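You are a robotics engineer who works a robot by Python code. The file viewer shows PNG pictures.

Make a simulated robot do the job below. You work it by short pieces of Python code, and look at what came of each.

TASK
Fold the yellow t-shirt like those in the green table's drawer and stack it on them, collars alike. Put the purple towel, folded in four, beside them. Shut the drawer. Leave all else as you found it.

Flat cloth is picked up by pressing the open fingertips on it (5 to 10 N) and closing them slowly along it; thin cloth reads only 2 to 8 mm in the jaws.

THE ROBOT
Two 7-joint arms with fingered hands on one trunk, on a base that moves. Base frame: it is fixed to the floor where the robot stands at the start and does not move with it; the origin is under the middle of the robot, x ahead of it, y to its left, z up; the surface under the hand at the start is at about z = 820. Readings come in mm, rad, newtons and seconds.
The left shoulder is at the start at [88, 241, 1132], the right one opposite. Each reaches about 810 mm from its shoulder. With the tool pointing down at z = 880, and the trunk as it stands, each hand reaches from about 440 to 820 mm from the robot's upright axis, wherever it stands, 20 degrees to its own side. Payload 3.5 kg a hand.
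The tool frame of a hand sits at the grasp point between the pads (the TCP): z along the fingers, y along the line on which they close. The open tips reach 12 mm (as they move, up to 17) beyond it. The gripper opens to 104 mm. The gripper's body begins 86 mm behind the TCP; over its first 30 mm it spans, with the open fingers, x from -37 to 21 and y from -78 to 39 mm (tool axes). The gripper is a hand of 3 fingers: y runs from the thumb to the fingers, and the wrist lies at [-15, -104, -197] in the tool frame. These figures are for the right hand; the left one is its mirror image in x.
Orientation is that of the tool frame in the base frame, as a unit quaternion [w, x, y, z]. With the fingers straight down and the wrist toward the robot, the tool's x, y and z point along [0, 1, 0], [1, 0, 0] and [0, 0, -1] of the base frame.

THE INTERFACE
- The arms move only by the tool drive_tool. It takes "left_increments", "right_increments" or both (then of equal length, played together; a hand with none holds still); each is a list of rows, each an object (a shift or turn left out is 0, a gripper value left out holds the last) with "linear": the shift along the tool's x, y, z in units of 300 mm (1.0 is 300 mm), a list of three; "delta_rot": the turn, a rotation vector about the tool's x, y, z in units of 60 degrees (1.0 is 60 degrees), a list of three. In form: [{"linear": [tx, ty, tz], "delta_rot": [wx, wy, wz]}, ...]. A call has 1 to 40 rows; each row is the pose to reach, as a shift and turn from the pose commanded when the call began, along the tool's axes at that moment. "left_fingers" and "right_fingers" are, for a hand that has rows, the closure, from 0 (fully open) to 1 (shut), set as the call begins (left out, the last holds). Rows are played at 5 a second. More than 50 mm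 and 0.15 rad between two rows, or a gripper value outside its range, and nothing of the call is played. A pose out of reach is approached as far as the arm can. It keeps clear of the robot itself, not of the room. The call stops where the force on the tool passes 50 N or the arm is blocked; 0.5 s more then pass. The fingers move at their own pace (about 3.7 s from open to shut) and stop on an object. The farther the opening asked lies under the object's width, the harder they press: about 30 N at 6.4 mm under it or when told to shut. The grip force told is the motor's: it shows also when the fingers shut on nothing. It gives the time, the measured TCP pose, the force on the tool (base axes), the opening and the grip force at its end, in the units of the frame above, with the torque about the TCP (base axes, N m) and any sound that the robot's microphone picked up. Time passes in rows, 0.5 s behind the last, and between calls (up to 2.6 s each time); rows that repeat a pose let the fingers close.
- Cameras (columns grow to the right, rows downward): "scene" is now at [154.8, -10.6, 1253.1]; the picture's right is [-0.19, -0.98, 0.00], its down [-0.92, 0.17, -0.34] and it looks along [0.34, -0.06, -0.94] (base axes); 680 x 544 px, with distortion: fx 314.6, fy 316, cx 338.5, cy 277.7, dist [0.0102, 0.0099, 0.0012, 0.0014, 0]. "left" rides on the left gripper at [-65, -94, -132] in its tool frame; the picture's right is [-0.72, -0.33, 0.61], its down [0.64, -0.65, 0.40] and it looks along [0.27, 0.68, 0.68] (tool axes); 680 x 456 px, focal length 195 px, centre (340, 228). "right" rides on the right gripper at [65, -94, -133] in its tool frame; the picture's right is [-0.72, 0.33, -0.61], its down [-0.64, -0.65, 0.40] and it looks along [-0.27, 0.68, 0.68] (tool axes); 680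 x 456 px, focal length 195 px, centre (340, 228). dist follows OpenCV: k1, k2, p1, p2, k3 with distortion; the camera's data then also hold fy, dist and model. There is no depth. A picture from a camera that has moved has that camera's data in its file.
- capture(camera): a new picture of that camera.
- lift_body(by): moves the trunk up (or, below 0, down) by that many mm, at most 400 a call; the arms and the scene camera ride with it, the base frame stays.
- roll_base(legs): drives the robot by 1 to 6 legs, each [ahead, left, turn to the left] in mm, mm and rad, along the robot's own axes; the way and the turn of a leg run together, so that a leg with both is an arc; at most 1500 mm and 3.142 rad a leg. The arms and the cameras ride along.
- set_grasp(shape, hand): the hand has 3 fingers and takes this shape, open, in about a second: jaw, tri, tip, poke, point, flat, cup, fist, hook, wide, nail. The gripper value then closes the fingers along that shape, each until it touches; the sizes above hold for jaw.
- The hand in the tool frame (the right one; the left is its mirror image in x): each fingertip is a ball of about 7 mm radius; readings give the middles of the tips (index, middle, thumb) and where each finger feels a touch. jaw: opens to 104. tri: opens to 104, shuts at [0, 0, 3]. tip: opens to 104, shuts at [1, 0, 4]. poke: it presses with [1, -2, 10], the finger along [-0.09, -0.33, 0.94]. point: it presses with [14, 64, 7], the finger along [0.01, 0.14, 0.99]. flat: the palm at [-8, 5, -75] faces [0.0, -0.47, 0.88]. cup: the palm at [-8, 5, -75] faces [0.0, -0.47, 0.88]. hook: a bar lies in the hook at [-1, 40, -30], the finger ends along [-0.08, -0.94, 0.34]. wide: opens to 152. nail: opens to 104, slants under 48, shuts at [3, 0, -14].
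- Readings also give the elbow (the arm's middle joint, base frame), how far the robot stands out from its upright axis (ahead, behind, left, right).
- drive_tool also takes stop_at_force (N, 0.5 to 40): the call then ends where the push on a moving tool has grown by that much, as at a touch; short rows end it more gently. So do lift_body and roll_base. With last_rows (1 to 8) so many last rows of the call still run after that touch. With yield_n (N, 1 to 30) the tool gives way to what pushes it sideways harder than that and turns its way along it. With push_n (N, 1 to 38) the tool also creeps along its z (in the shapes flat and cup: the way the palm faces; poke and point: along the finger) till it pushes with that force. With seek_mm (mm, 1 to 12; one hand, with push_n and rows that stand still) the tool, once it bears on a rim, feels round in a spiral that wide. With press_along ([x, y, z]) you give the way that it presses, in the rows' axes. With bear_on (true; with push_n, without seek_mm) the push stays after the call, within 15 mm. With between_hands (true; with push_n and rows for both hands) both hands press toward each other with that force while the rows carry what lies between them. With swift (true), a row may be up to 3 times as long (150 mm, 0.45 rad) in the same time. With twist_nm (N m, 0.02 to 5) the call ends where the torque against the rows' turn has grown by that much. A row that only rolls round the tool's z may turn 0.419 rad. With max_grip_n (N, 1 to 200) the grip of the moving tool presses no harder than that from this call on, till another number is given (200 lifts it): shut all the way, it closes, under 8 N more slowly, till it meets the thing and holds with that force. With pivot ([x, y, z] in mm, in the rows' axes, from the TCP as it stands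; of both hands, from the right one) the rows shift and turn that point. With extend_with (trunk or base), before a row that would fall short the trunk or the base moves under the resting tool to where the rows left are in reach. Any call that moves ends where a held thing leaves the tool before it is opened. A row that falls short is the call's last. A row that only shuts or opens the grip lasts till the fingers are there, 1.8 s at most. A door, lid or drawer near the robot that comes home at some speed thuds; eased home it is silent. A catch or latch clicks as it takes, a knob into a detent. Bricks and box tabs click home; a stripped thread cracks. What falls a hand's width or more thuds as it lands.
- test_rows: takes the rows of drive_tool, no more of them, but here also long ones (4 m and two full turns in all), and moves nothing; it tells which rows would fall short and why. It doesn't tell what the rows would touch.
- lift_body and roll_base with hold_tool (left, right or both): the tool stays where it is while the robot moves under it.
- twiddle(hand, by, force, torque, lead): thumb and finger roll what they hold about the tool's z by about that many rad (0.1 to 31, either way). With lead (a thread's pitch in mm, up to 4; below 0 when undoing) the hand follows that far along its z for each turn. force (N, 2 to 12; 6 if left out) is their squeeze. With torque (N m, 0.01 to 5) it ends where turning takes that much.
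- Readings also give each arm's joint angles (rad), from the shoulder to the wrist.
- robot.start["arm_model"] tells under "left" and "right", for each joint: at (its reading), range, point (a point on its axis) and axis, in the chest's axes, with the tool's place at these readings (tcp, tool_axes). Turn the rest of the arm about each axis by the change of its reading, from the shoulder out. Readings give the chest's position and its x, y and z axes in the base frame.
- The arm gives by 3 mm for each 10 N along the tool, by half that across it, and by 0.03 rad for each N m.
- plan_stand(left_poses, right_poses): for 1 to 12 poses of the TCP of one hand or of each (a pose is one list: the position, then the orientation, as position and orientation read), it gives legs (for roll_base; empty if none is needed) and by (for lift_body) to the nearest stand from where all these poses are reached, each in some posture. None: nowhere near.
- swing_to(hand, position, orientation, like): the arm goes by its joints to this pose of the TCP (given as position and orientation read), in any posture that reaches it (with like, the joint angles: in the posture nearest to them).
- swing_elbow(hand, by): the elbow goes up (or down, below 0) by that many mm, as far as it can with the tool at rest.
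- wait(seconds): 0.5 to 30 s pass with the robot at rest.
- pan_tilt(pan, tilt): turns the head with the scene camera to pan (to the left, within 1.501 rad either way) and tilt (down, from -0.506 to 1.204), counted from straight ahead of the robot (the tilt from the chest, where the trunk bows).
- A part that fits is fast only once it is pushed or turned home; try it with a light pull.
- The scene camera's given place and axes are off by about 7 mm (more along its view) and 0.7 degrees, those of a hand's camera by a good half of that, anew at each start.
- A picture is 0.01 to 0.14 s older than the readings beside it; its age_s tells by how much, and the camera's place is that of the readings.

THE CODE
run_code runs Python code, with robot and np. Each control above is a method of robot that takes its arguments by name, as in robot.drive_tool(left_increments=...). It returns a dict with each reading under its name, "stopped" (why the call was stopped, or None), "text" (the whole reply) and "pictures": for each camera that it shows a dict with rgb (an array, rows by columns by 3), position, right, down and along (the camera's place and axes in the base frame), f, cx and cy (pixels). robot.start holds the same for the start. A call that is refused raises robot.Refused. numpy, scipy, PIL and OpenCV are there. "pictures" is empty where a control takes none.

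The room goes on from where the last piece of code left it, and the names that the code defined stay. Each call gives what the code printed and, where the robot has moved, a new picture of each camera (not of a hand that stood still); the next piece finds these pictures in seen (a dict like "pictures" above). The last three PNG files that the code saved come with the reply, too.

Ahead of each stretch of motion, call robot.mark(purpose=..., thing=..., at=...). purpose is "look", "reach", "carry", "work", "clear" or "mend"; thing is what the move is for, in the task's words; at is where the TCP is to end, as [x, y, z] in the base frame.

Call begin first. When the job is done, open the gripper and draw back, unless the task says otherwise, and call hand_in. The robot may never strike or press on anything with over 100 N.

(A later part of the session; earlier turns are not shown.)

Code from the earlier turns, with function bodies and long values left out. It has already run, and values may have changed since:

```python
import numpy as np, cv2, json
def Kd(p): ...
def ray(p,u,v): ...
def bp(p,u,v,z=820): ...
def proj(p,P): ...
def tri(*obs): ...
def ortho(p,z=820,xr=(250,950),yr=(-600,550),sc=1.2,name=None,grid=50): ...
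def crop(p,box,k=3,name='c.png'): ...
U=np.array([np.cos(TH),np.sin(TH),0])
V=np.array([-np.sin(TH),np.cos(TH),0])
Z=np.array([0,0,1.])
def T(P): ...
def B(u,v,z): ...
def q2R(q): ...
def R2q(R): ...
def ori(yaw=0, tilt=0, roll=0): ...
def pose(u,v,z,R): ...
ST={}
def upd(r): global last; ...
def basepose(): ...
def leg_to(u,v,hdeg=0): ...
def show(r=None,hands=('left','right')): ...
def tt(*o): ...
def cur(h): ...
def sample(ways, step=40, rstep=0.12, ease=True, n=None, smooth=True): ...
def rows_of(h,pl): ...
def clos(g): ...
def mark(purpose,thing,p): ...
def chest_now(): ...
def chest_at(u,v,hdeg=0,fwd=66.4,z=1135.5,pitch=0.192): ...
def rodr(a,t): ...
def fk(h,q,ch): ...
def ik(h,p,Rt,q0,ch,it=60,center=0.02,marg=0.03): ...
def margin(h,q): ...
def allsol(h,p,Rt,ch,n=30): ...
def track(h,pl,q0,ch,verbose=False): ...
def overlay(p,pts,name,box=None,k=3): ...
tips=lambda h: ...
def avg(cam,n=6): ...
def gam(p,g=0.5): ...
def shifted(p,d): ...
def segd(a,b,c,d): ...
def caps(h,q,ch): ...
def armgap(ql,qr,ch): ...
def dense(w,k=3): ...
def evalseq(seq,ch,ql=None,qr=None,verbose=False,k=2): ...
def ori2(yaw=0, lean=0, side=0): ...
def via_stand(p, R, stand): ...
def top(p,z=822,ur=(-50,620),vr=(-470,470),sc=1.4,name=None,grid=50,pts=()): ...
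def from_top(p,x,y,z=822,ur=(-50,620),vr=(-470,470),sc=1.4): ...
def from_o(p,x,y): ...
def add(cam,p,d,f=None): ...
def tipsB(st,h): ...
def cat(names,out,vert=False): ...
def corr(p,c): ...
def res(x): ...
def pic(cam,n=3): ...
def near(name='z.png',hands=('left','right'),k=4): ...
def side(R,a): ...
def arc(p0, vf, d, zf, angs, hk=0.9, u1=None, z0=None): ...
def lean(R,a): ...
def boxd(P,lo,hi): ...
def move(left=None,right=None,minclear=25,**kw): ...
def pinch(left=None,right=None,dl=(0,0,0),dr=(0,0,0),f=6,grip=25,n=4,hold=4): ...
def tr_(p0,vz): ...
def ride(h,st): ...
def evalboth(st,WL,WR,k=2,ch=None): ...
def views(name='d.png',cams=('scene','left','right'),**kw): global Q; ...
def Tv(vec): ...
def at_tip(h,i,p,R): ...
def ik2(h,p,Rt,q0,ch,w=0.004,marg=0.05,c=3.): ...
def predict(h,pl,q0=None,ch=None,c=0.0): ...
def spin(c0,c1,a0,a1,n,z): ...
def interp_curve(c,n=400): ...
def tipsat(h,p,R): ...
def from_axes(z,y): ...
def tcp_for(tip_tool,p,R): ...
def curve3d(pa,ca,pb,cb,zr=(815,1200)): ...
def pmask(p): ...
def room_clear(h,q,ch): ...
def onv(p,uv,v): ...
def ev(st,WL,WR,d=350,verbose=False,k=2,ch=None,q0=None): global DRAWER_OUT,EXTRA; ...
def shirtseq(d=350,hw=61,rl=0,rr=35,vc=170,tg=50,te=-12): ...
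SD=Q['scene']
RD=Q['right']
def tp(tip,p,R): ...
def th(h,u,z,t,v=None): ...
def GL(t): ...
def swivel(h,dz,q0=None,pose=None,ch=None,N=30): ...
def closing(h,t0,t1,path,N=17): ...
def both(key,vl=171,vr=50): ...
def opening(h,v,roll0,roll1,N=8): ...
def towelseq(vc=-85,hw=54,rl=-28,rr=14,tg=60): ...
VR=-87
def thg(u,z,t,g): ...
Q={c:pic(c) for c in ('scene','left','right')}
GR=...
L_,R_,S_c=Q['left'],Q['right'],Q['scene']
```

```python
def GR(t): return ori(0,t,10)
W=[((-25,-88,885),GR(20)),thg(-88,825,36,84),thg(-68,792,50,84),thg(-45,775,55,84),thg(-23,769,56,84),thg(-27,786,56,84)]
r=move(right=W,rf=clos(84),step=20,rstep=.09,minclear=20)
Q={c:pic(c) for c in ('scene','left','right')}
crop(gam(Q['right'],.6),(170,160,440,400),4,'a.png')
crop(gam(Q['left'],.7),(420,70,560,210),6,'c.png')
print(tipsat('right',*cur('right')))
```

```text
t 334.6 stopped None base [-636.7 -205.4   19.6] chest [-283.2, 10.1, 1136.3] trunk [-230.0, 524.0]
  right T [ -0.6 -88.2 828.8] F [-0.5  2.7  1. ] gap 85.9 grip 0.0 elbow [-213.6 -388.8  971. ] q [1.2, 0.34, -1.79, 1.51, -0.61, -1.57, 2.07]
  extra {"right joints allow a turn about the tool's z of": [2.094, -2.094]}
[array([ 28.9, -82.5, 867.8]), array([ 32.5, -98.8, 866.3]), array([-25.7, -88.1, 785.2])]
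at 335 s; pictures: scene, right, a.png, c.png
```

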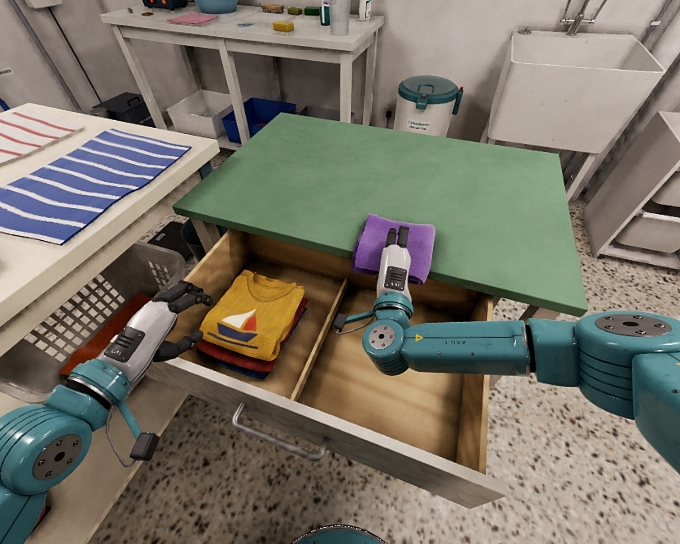

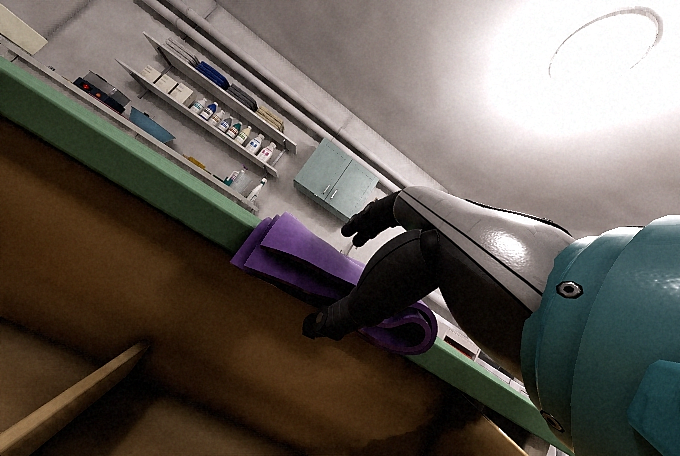

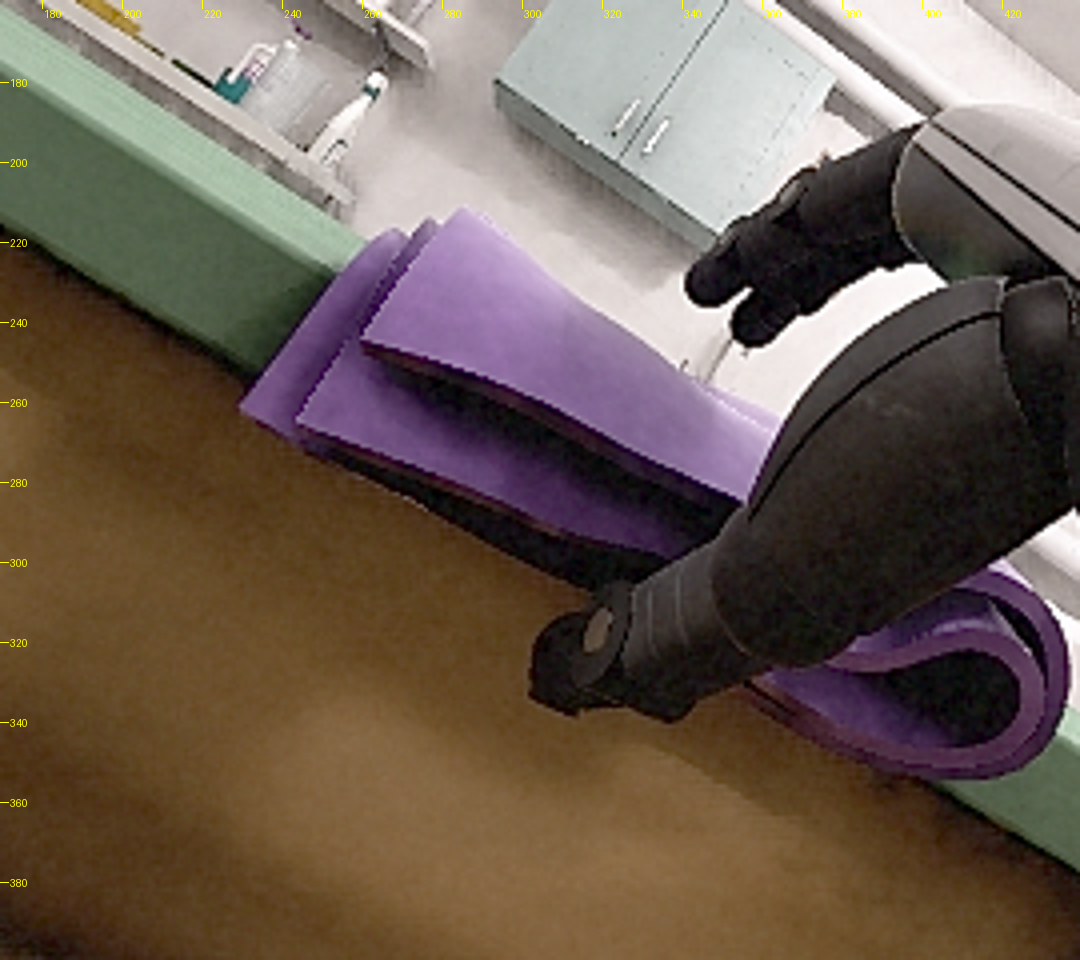

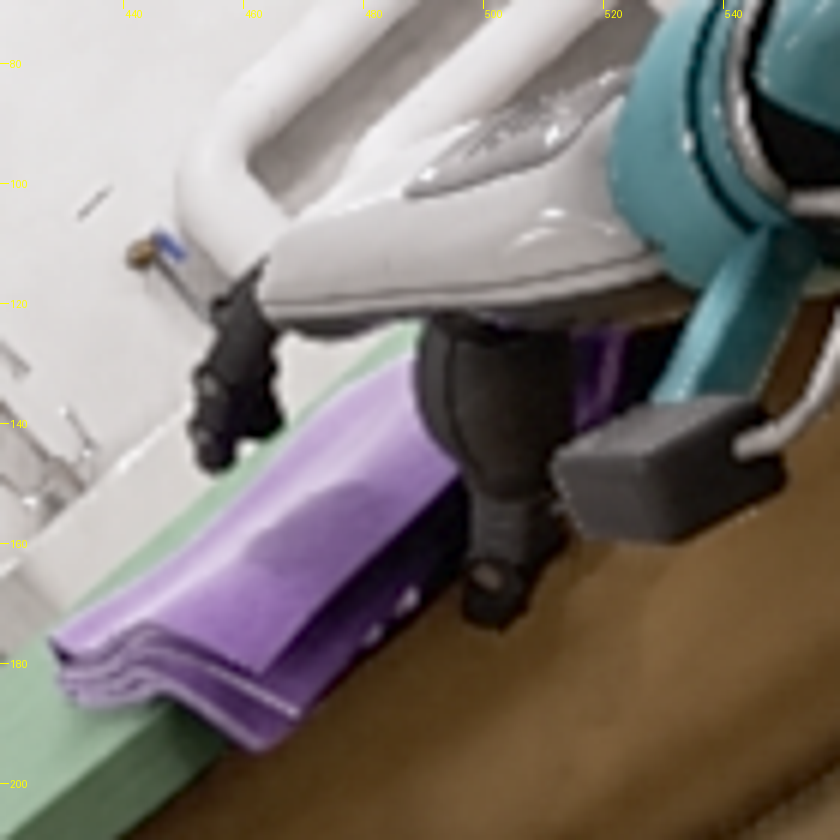

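```python
path=[(0,-26,786),(0.7,-21,802),(1.4,-19,812),(2.8,-18,823)];ts=[p[0] for p in path];P=[]
for i in range(1,15):
    t=i*0.2;g=max(86-28*(t+0.1),8);R=GR(56)
    P.append((tp(np.array([0,-(8+g/2),2.5]),(np.interp(t,ts,[p[1] for p in path]),VR,np.interp(t,ts,[p[2] for p in path])),R),R))
print(predict('right',P)[:2])
r=upd(robot.drive_tool(right_increments=rows_of('right',P+[P[-1]]*3),right_fingers=1,max_grip_n=28));show(r,('right',))
Q={c:pic(c) for c in ('scene','left','right')}
crop(gam(Q['right'],.6),(200,160,470,400),4,'a.png')
crop(gam(Q['left'],.7),(410,70,550,210),6,'c.png')
key=[(-22,890,48),(-45,950,34),(-100,950,26),(-180,870,18),(-218,800,12)]
lay=[(-216,768,10),(-195,760,6),(-160,738,-2),(-130,705,-10),(-115,674,-14),(-85,680,6),(-120,790,14)]
W=[((u,-88,z),GR(t)) for u,z,t in key+lay]
_=ev(tuple(basepose()),None,[cur('right')]+W,d=340,ch=chest_now(),q0={'right':ST['right_joint angles']},verbose=True)
move(right=W,test=True)
```

```text
((np.float64(51.672778313227596), 'fore/sideR'), 0.002792451267971235)
t 338.6 stopped None base [-636.7 -205.4   19.6] chest [-283.5, 10.3, 1136.4] trunk [-230.0, 524.0]
  right T [-13.1 -86.4 837.1] F [0.1 3.2 6.3] gap 1.6 grip 27.8 elbow [-214.8 -391.3  970. ] q [1.2, 0.35, -1.78, 1.57, -0.62, -1.61, 2.04]
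  extra {'left_mean force': [-1.14, 2.56, 1.51], 'right_mean force': [1.57, 2.67, 5.81], "right joints allow a turn about the tool's z of": [2.094, -2.094]}
(np.float64(-636.7023631654184), np.float64(-205.3589071347326), np.float64(19.559239276068283))  | r err 0 marg 0.01 clear 54 fore/front
    r [1.17, 0.35, -1.75, 1.57, -0.65, -1.59, 2.02] 0 [-217.6 -394.2  965.8] 54 fore/front
    r [1.23, 0.43, -1.59, 1.81, -0.45, -1.62, 1.8] 0 [-205.5 -411.9  985.9] 113 fore/front
    r [1.31, 0.44, -1.37, 2.01, -0.07, -1.74, 1.6] 0 [-191.9 -410.7 1013.6] 180 fore/sideR
    r [1.3, 0.39, -1.31, 2.13, 0.06, -1.92, 1.6] 0 [-193.8 -395.5 1009.1] 171 upper/sideR
    r [1.34, 0.33, -1.63, 2.2, 0.19, -2.0, 1.98] 0 [-193.9 -376.9 1011. ] 148 wrist/front
    r [1.25, 0.29, -1.75, 2.13, 0.17, -1.93, 2.12] 0 [-208.7 -372.1  982.7] 83 wrist/front
    r [1.22, 0.31, -1.79, 2.06, 0.16, -1.83, 2.15] 0 [-212.9 -377.3  974.7] 56 wrist/front
    r [1.24, 0.35, -1.75, 2.01, 0.24, -1.71, 2.1] 0 [-207.6 -390.5  982.1] 66 wrist/front
    r [1.25, 0.41, -1.67, 1.86, 0.39, -1.48, 2.0] 0 [-204.  -406.3  988.3] 89 cam/front
    r [1.23, 0.41, -1.62, 1.64, 0.55, -1.27, 1.84] 0 [-205.7 -407.2  985.3] 105 fore/sideR
    r [1.2, 0.38, -1.6, 1.46, 0.62, -1.15, 1.74] 0 [-211.  -398.7  976. ] 87 wrist/green
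    r [1.15, 0.36, -1.67, 1.52, 0.18, -1.24, 1.94] 0 [-220.  -397.4  962.1] 69 fore/sideR
    r [1.24, 0.41, -1.64, 1.92, 0.13, -1.63, 1.94] 0 [-203.9 -407.1  988.6] 108 fore/front
  predict right clear 56 wrist/front err 0 q [1.25, 0.41, -1.64, 1.92, 0.14, -1.63, 1.95] elbow [-203.1 -406.6  990.1]
TEST 23 rows: every row is in reach
right fingertips at the last pose, as now bent (base frame): [[179.0, -64.0, 786.0], [171.0, -84.0, 782.0], [157.0, -65.0, 783.0]]
at 339 s; pictures: scene, right, a.png, c.png
```

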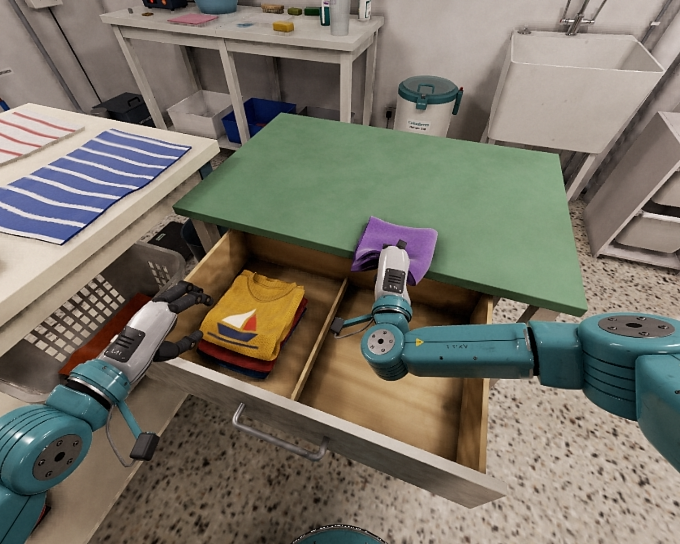

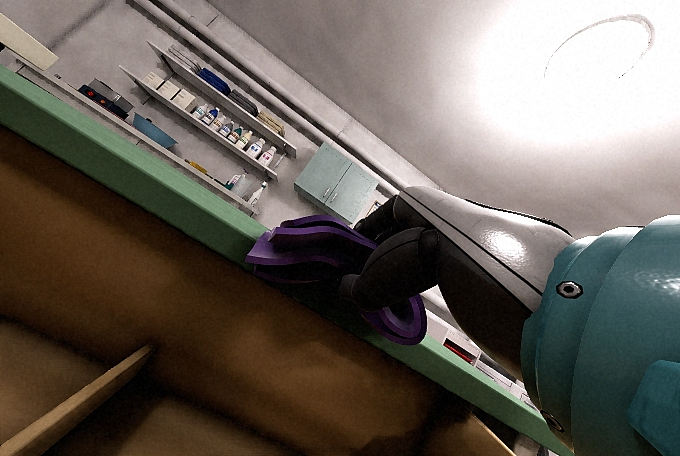

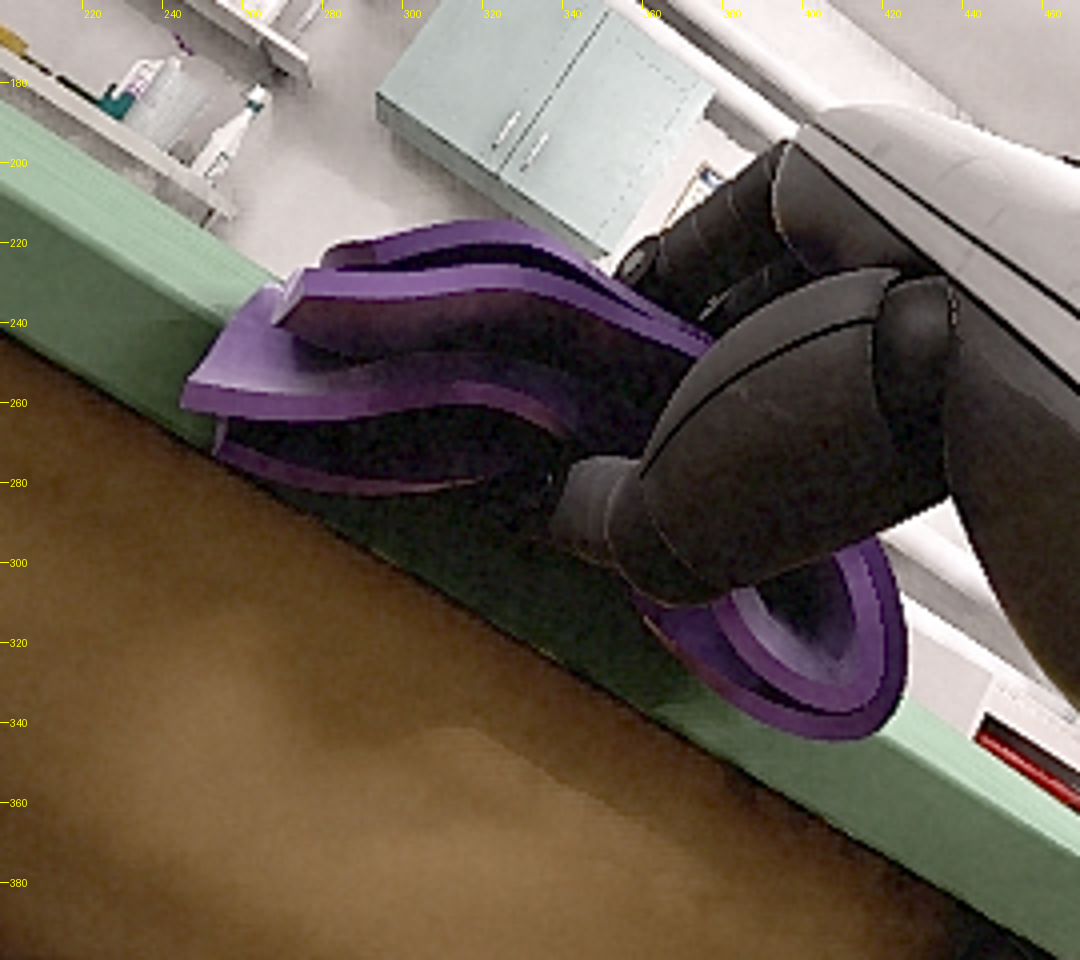

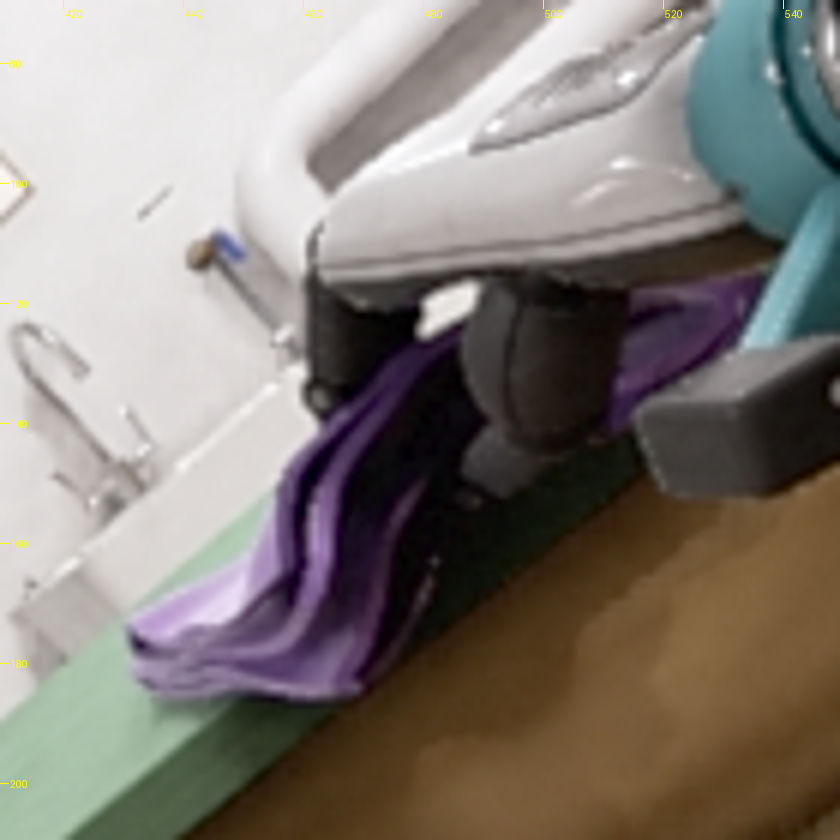

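```python
mark('carry','purple towel',(-115,-88,674))
key=[(-22,885,48),(-48,942,36),(-105,932,28),(-175,860,20),(-214,806,13)]
r=move(right=[((u,-88,z),GR(t)) for u,z,t in key],step=26,minclear=20)
Q={c:pic(c) for c in ('scene','left','right')}
crop(gam(Q['right'],.6),(200,160,500,456),3,'a.png')
crop(gam(Q['left'],.7),(470,100,680,310),4,'c.png')
```

```text
t 341.9 stopped None base [-636.7 -205.4   19.6] chest [-283.2, 10.2, 1136.5] trunk [-230.0, 524.0]
  right T [-215.   -88.2  804.6] F [-0.6  1.   0. ] gap 0.0 grip 27.3 elbow [-234.4 -385.1  944. ] q [1.07, 0.31, -1.58, 2.13, 0.0, -1.96, 1.9]
  extra {"right joints allow a turn about the tool's z of": [0.0, -2.269]}
at 343 s; pictures: scene, right, a.png, c.png
```

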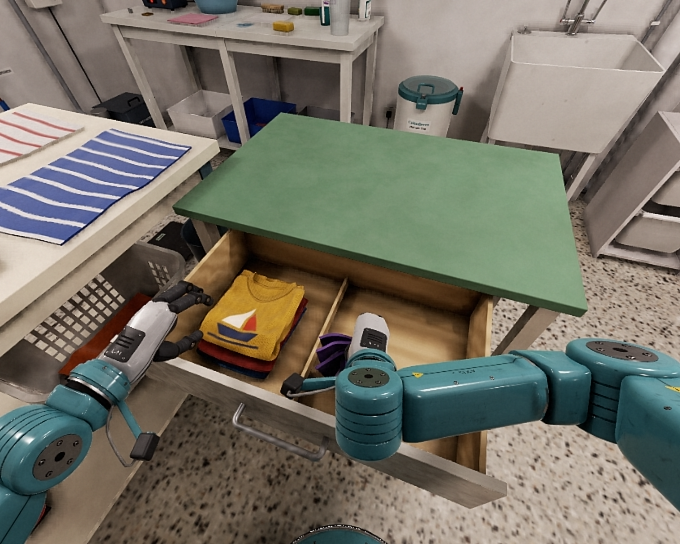

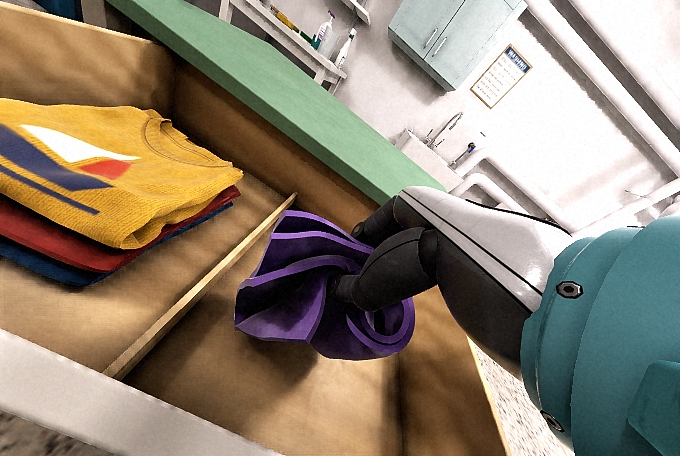

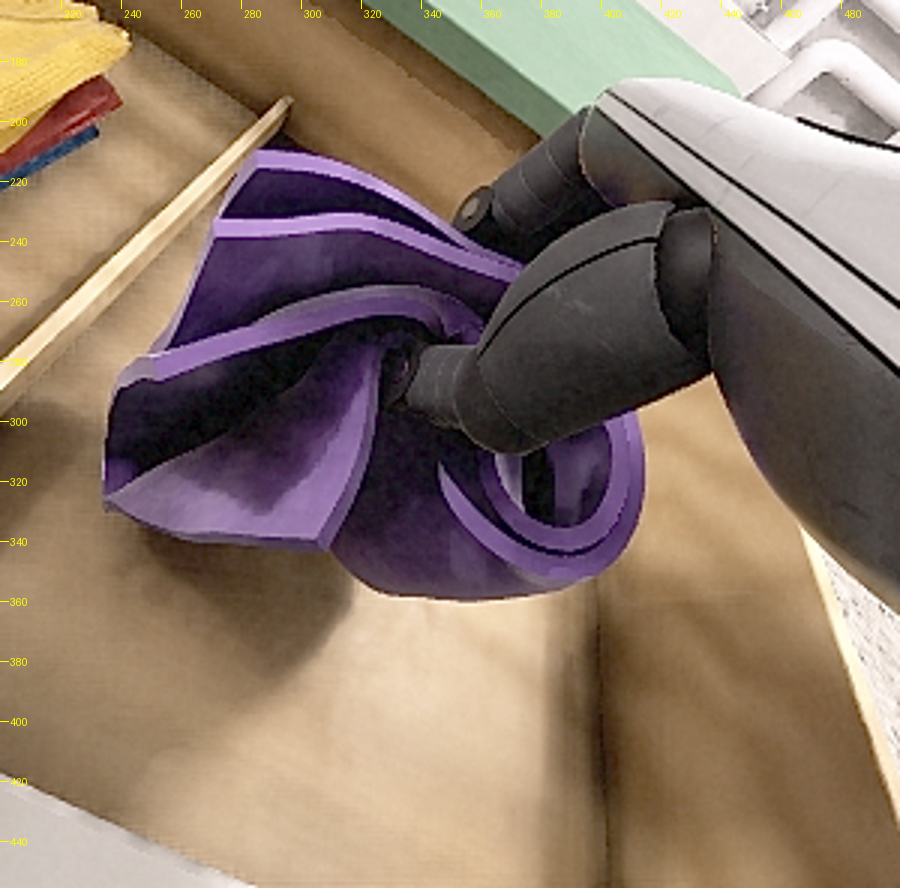

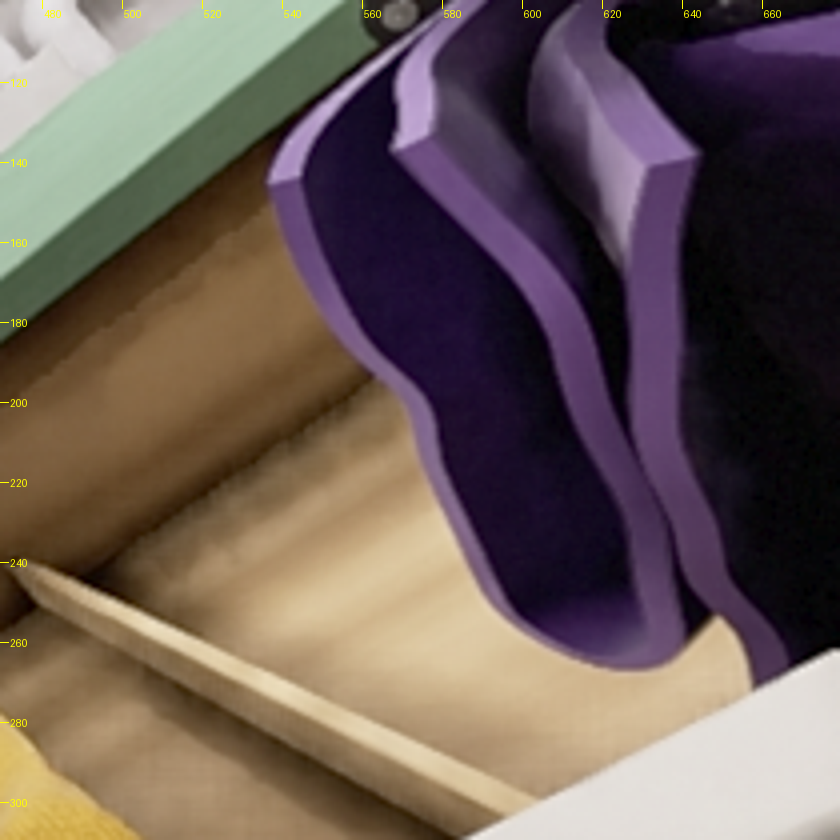

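```python
L_,R_,S_c=Q['left'],Q['right'],Q['scene']
print('blue corner',end=' ');tt((S_c,306.4,308.3),(R_,232.5,203))
print('red corner',end=' ');tt((S_c,307.5,299.5),(R_,240,193.5))
print('floor back left',end=' ');tt((SD,249,257),(RD,110,260),(R_,171,118))
print('divider top back',end=' ');tt((S_c,346.5,277.5),(R_,295,193),(L_,473,240))
print('towel corner 4',end=' ');tt((R_,285,211),(L_,539,144))
print('towel corner 3',end=' ');tt((R_,272,234),(L_,569,137))
print('towel corner 2',end=' ');tt((R_,249,280),(L_,637,139))
crop(gam(S_c,.7),(270,250,510,480),4,'c.png');crop(gam(R_,.6),(90,60,420,456),3,'a.png')
```

```text
blue corner [-77.1  79.8 665.5] [0.8, 0.8]
red corner [-59.7  82.3 677.7] [0.3, 0.3]
floor back left [ 29.4 299.7 665.4] [0.9, 0.2, 1.1]
divider top back [ 28.9  13.2 689.6] [0.7, 1.6, 1.0]
towel corner 4 [-231.6  -27.3  839.2] [0.6, 0.6]
towel corner 3 [-252.5  -30.5  835.7] [0.8, 0.8]
towel corner 2 [-276.1  -35.9  819.2] [0.0, 0.0]
at 343 s; pictures: c.png, a.png
```

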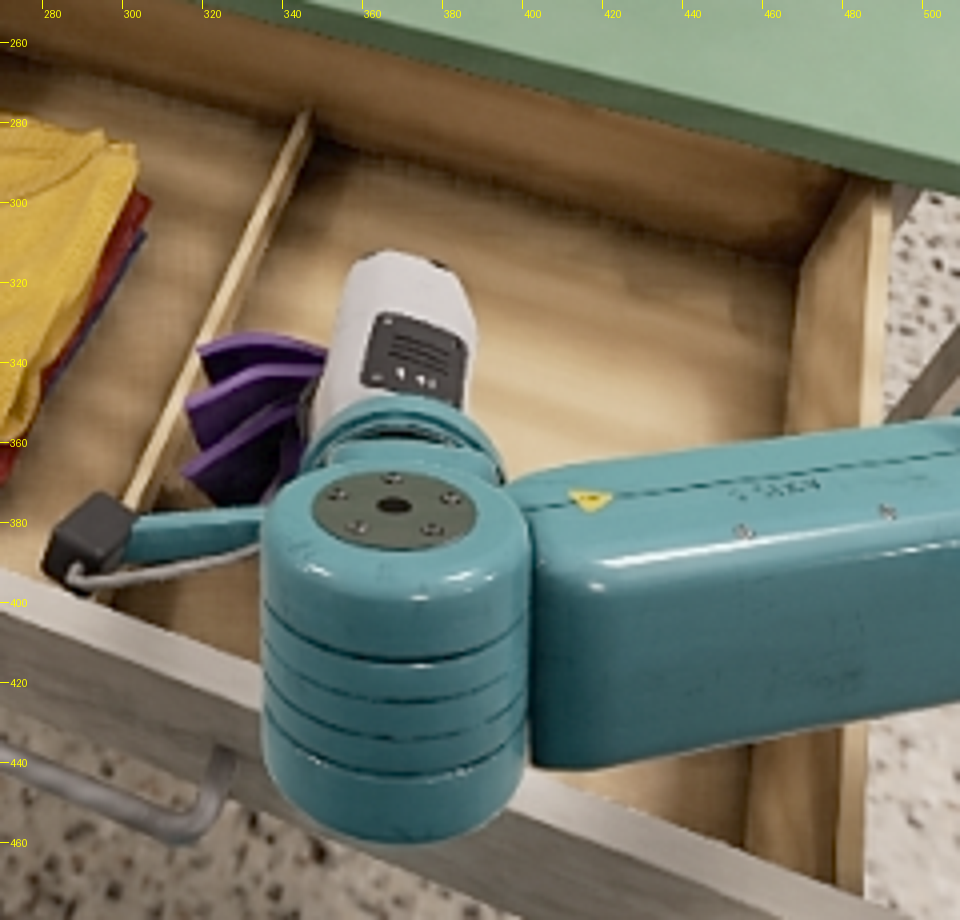

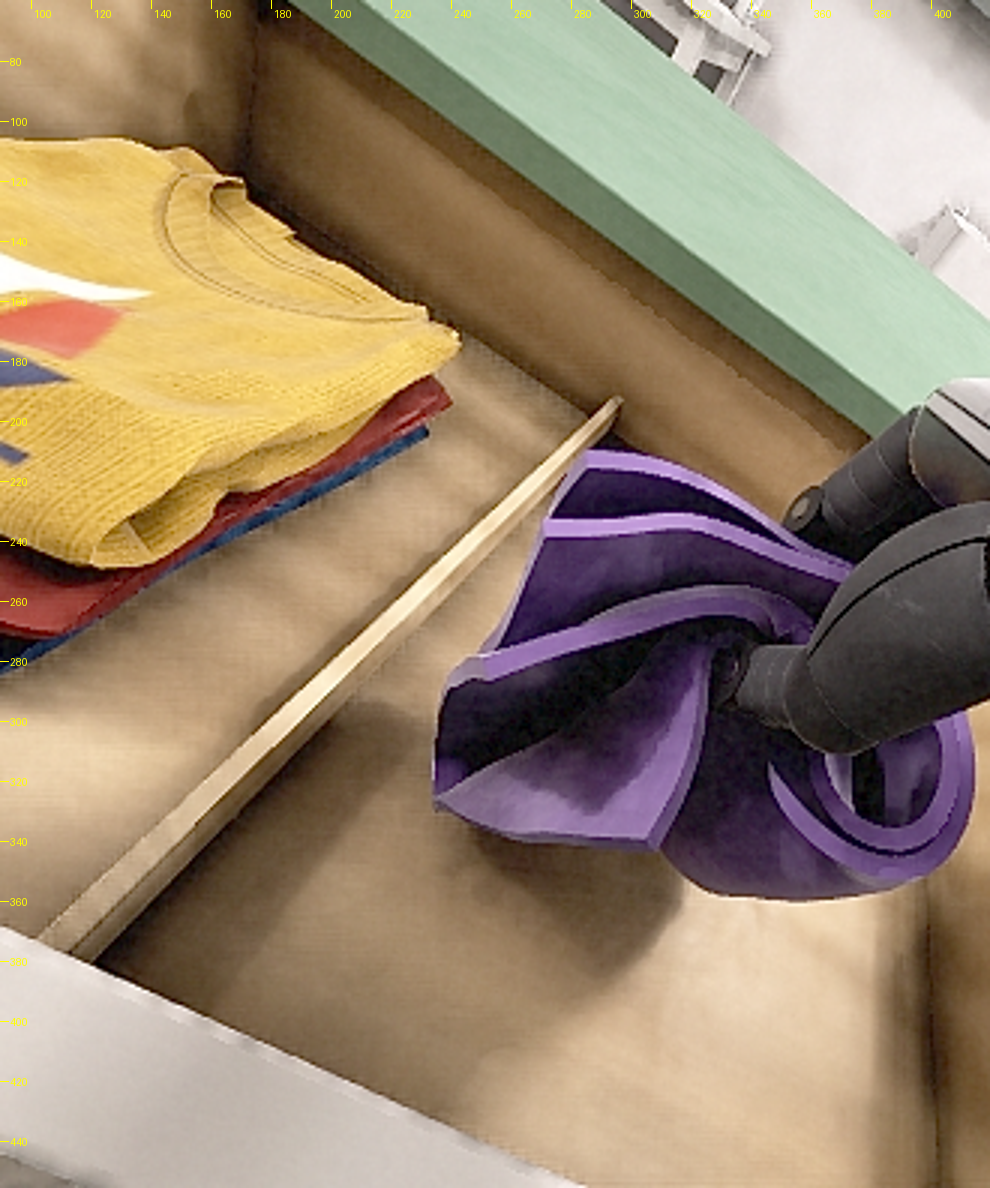

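```python
lay=[(-212,787,11),(-192,778,6),(-162,759,-2),(-133,730,-9),(-112,703,-14),(-104,694,-15)]
r=move(right=[((u,-88,z),GR(t)) for u,z,t in lay],step=16,rstep=.08,minclear=20)
Q={c:pic(c) for c in ('scene','left','right')}
crop(gam(Q['scene'],.7),(290,270,480,420),5,'c.png')
```

```text
t 345.3 stopped None base [-636.7 -205.4   19.6] chest [-283.3, 10.2, 1136.5] trunk [-230.0, 524.0]
  right T [-104.2  -87.3  693.6] F [-1.  -0.9  0.2] gap 0.0 grip 27.6 elbow [-227.1 -403.7  952. ] q [1.07, 0.37, -1.33, 1.47, 0.57, -1.26, 1.55]
  extra {"right joints allow a turn about the tool's z of": [1.222, -0.873]}
at 345 s; pictures: scene, right, c.png
```

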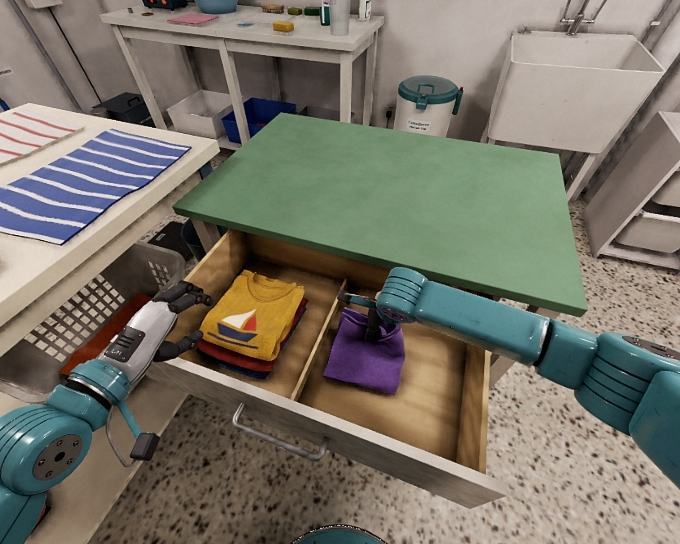

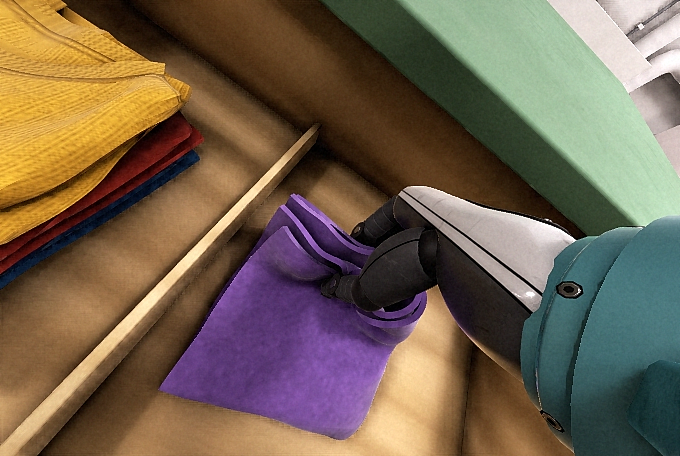

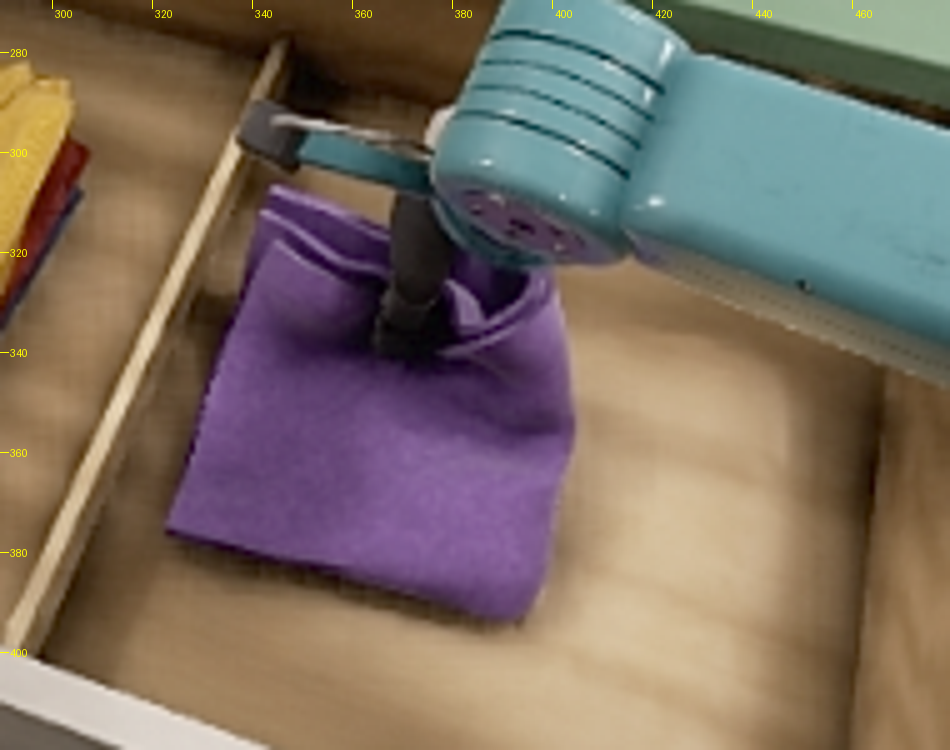

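```python
mark('clear','purple towel',(-140,-150,880))
P=[]
for i in range(1,10):
    f=i/9;g=min(28*0.2*i,48);R=GR(-15+21*f)
    P.append((tp(np.array([0,-(8+g/2),2.5]),(-112+12*f,-87,694+3*f),R),R))
print(predict('right',P)[:2],P[-1][0])
r=upd(robot.drive_tool(right_increments=rows_of('right',P),right_fingers=clos(48)));show(r,('right',))
Q={c:pic(c) for c in ('scene','right')}
crop(gam(Q['scene'],.7),(290,270,480,420),5,'c.png')
```

```text
((np.float64(72.07940009097962), 'fore/sideR'), 0.0020101397674166127) [-68.4 -87.4 702.8]
t 347.6 stopped None base [-636.7 -205.4   19.6] chest [-283.3, 10.2, 1136.7] trunk [-230.0, 524.0]
  right T [-68.7 -87.5 702.6] F [-0.6  0.5  0.3] gap 48.4 grip 0.1 elbow [-231.8 -405.5  947. ] q [1.05, 0.38, -1.44, 1.53, 0.14, -1.27, 1.75]
  extra {"right joints allow a turn about the tool's z of": [1.571, -2.443]}
at 348 s; pictures: scene, right, c.png
```

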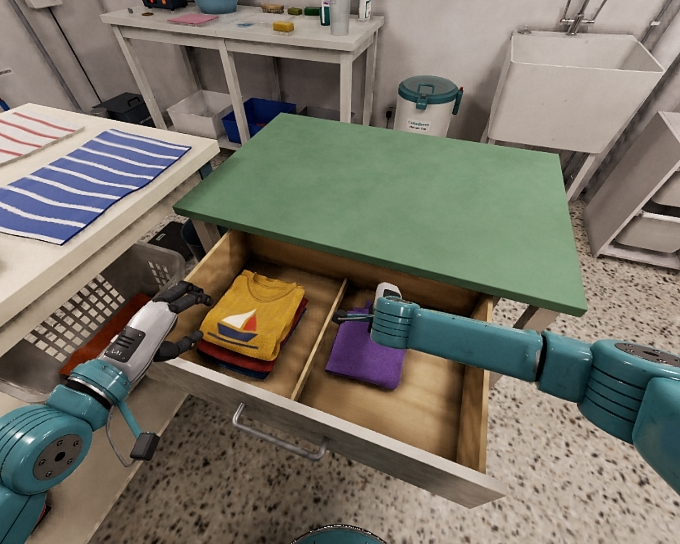

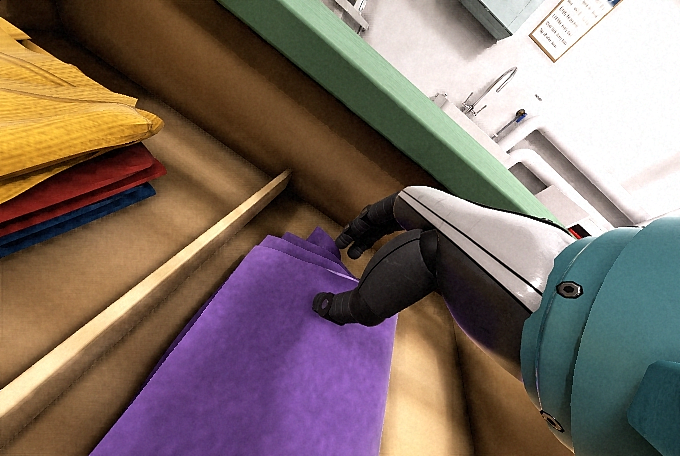

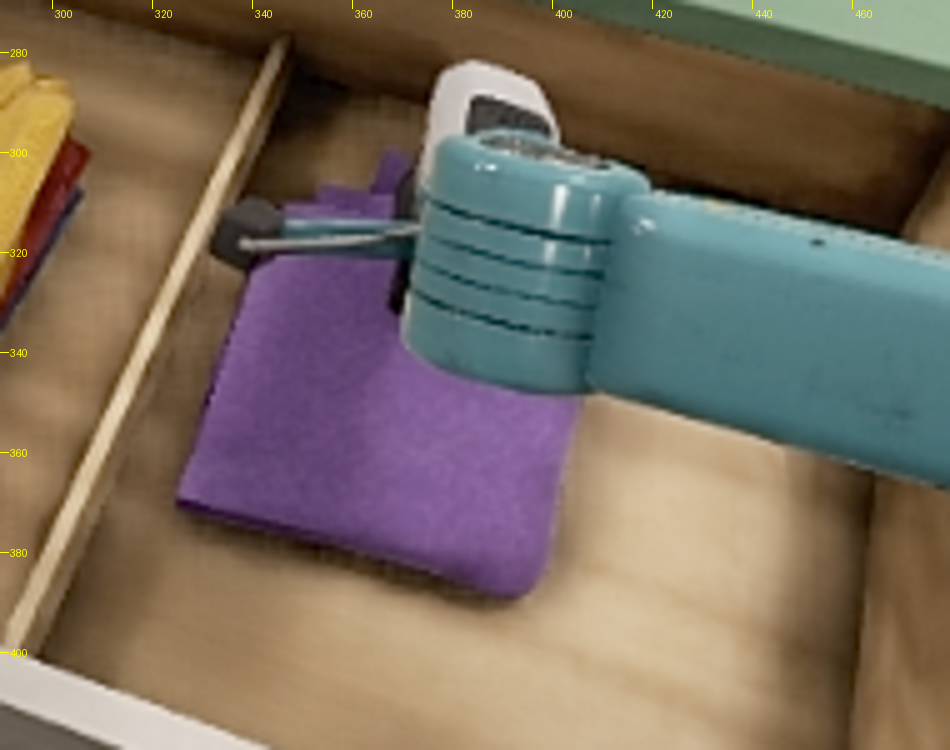

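```python
crop(gam(Q['right'],.55),(235,190,405,340),6,'a.png')
Q['left']=pic('left');crop(gam(Q['left'],.6),(470,220,640,330),6,'c.png')
print(tipsat('right',*cur('right')))
```

```text
[array([-37.7, -81. , 703.1]), array([-37.3, -97.6, 699.9]), array([-99.9, -87.4, 696.6])]
at 348 s; pictures: a.png, c.png
```

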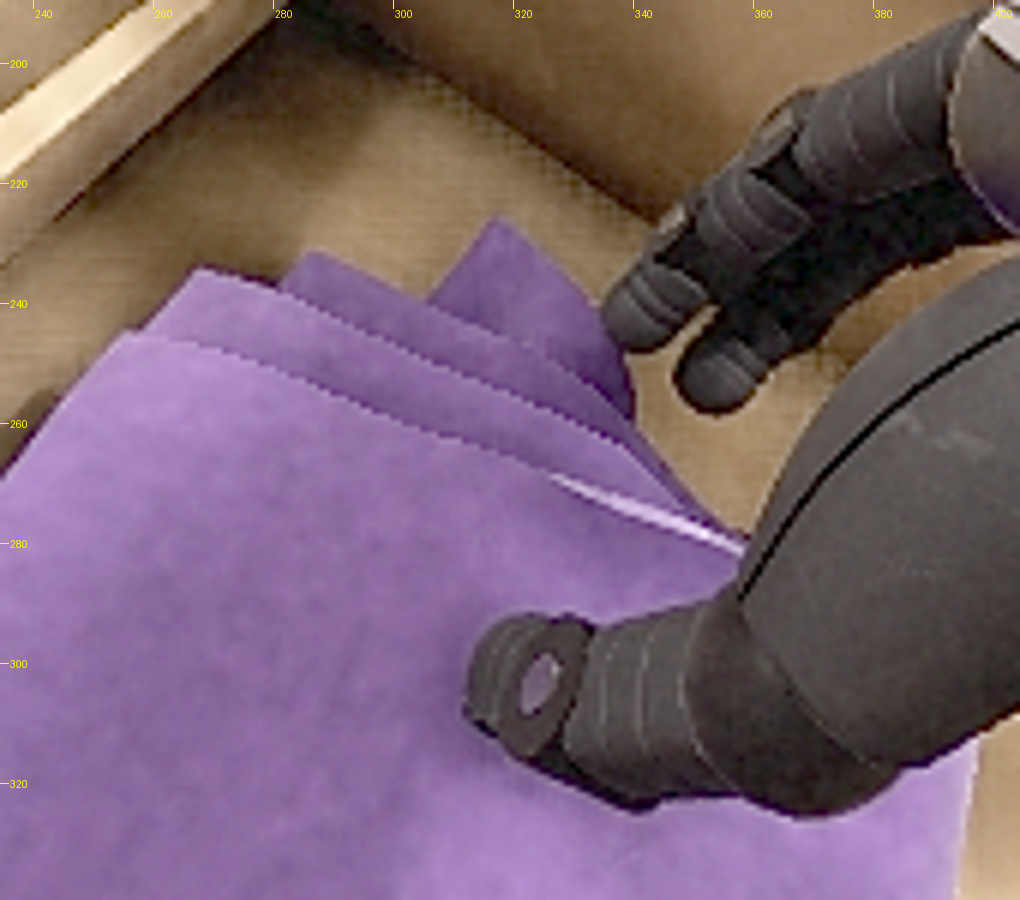

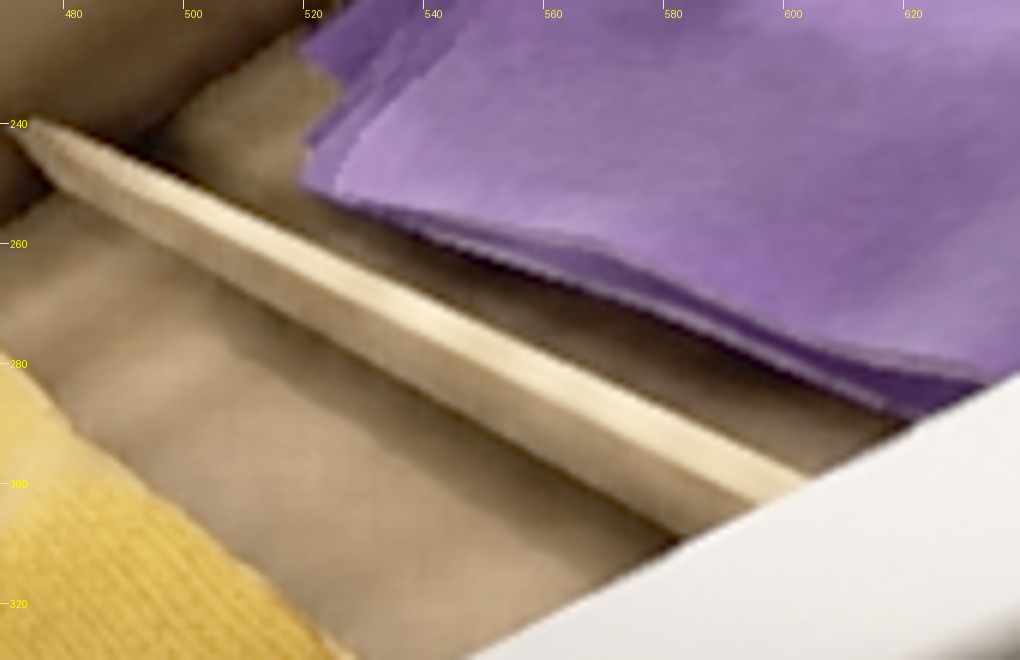

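```python
r=move(right=[((-72,-88,735),GR(8)),((-100,-110,790),GR(10)),((-95,-140,830),GR(8))],step=30,minclear=20)
Q={c:pic(c) for c in ('scene','left','right')}
for c in Q: top(gam(Q[c],.65),z=672,ur=(-250,30),vr=(-220,40),sc=2.5,name=c+'_.png',grid=20)
cat([c+'_.png' for c in Q],'a.png')
```

```text
t 349.5 stopped None base [-636.7 -205.4   19.6] chest [-283.1, 10.2, 1136.2] trunk [-230.0, 524.0]
  right T [ -95.5 -140.   830.3] F [-0.5  0.9  0.3] gap 48.0 grip 0.1 elbow [-212.3 -468.8  988. ] q [1.16, 0.61, -1.34, 2.07, 0.27, -1.61, 1.7]
  extra {"right joints allow a turn about the tool's z of": [1.396, -1.396]}
at 350 s; pictures: scene, right, a.png
```

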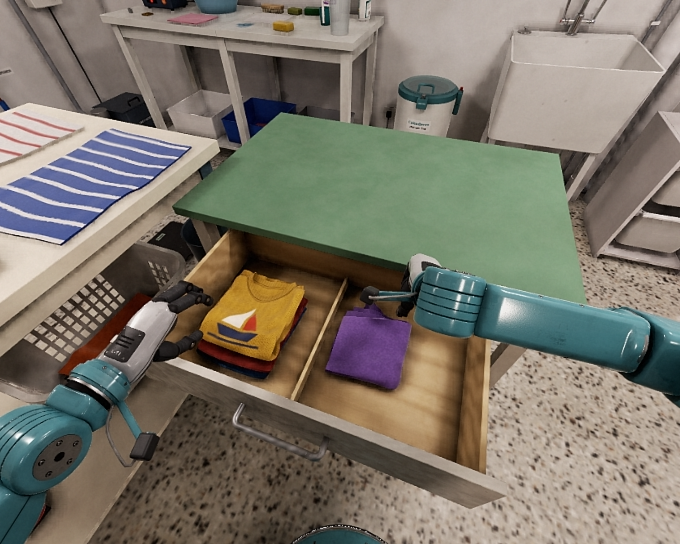

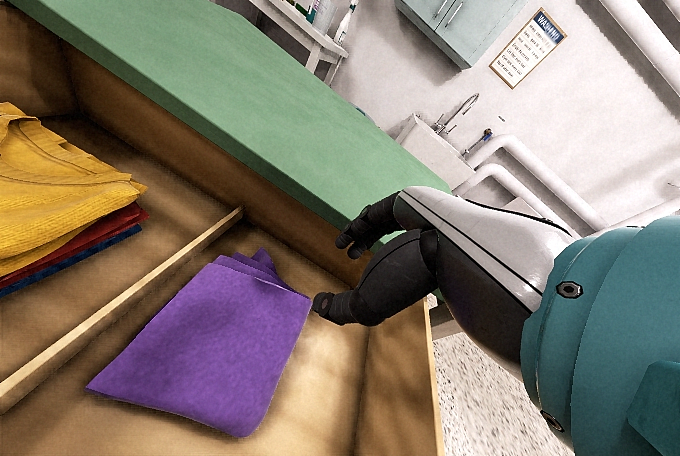

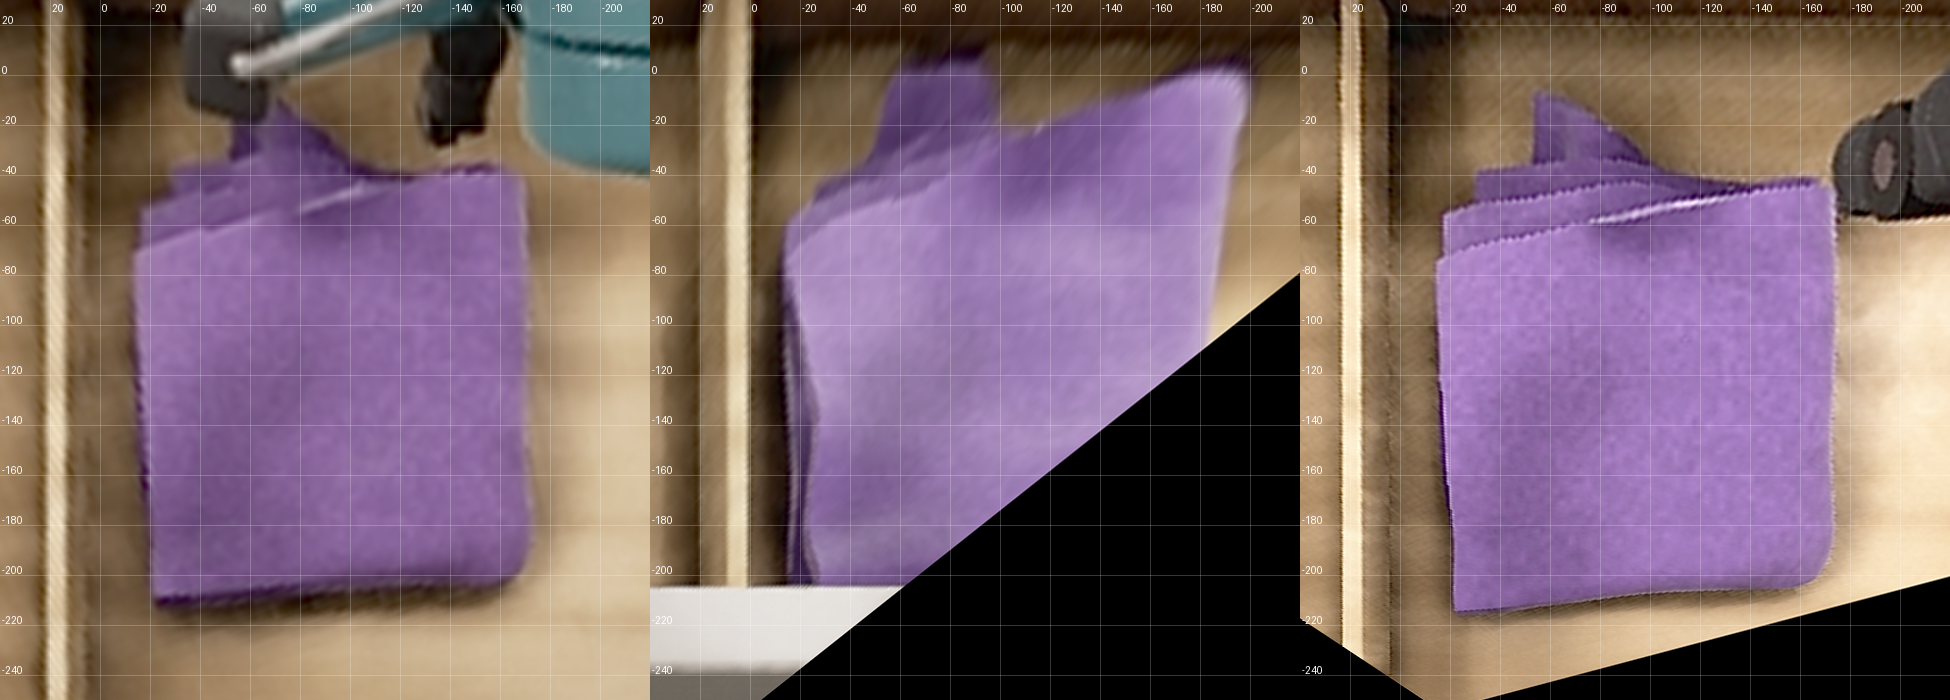

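```python
crop(gam(Q['right'],.5),(195,230,325,320),7,'a1.png');crop(gam(Q['left'],.5),(495,170,625,270),7,'a2.png');cat(['a1.png','a2.png'],'a.png')
crop(gam(Q['scene'],.5),(330,285,425,345),10,'c.png')
```

```text
at 350 s; pictures: a.png, c.png
```

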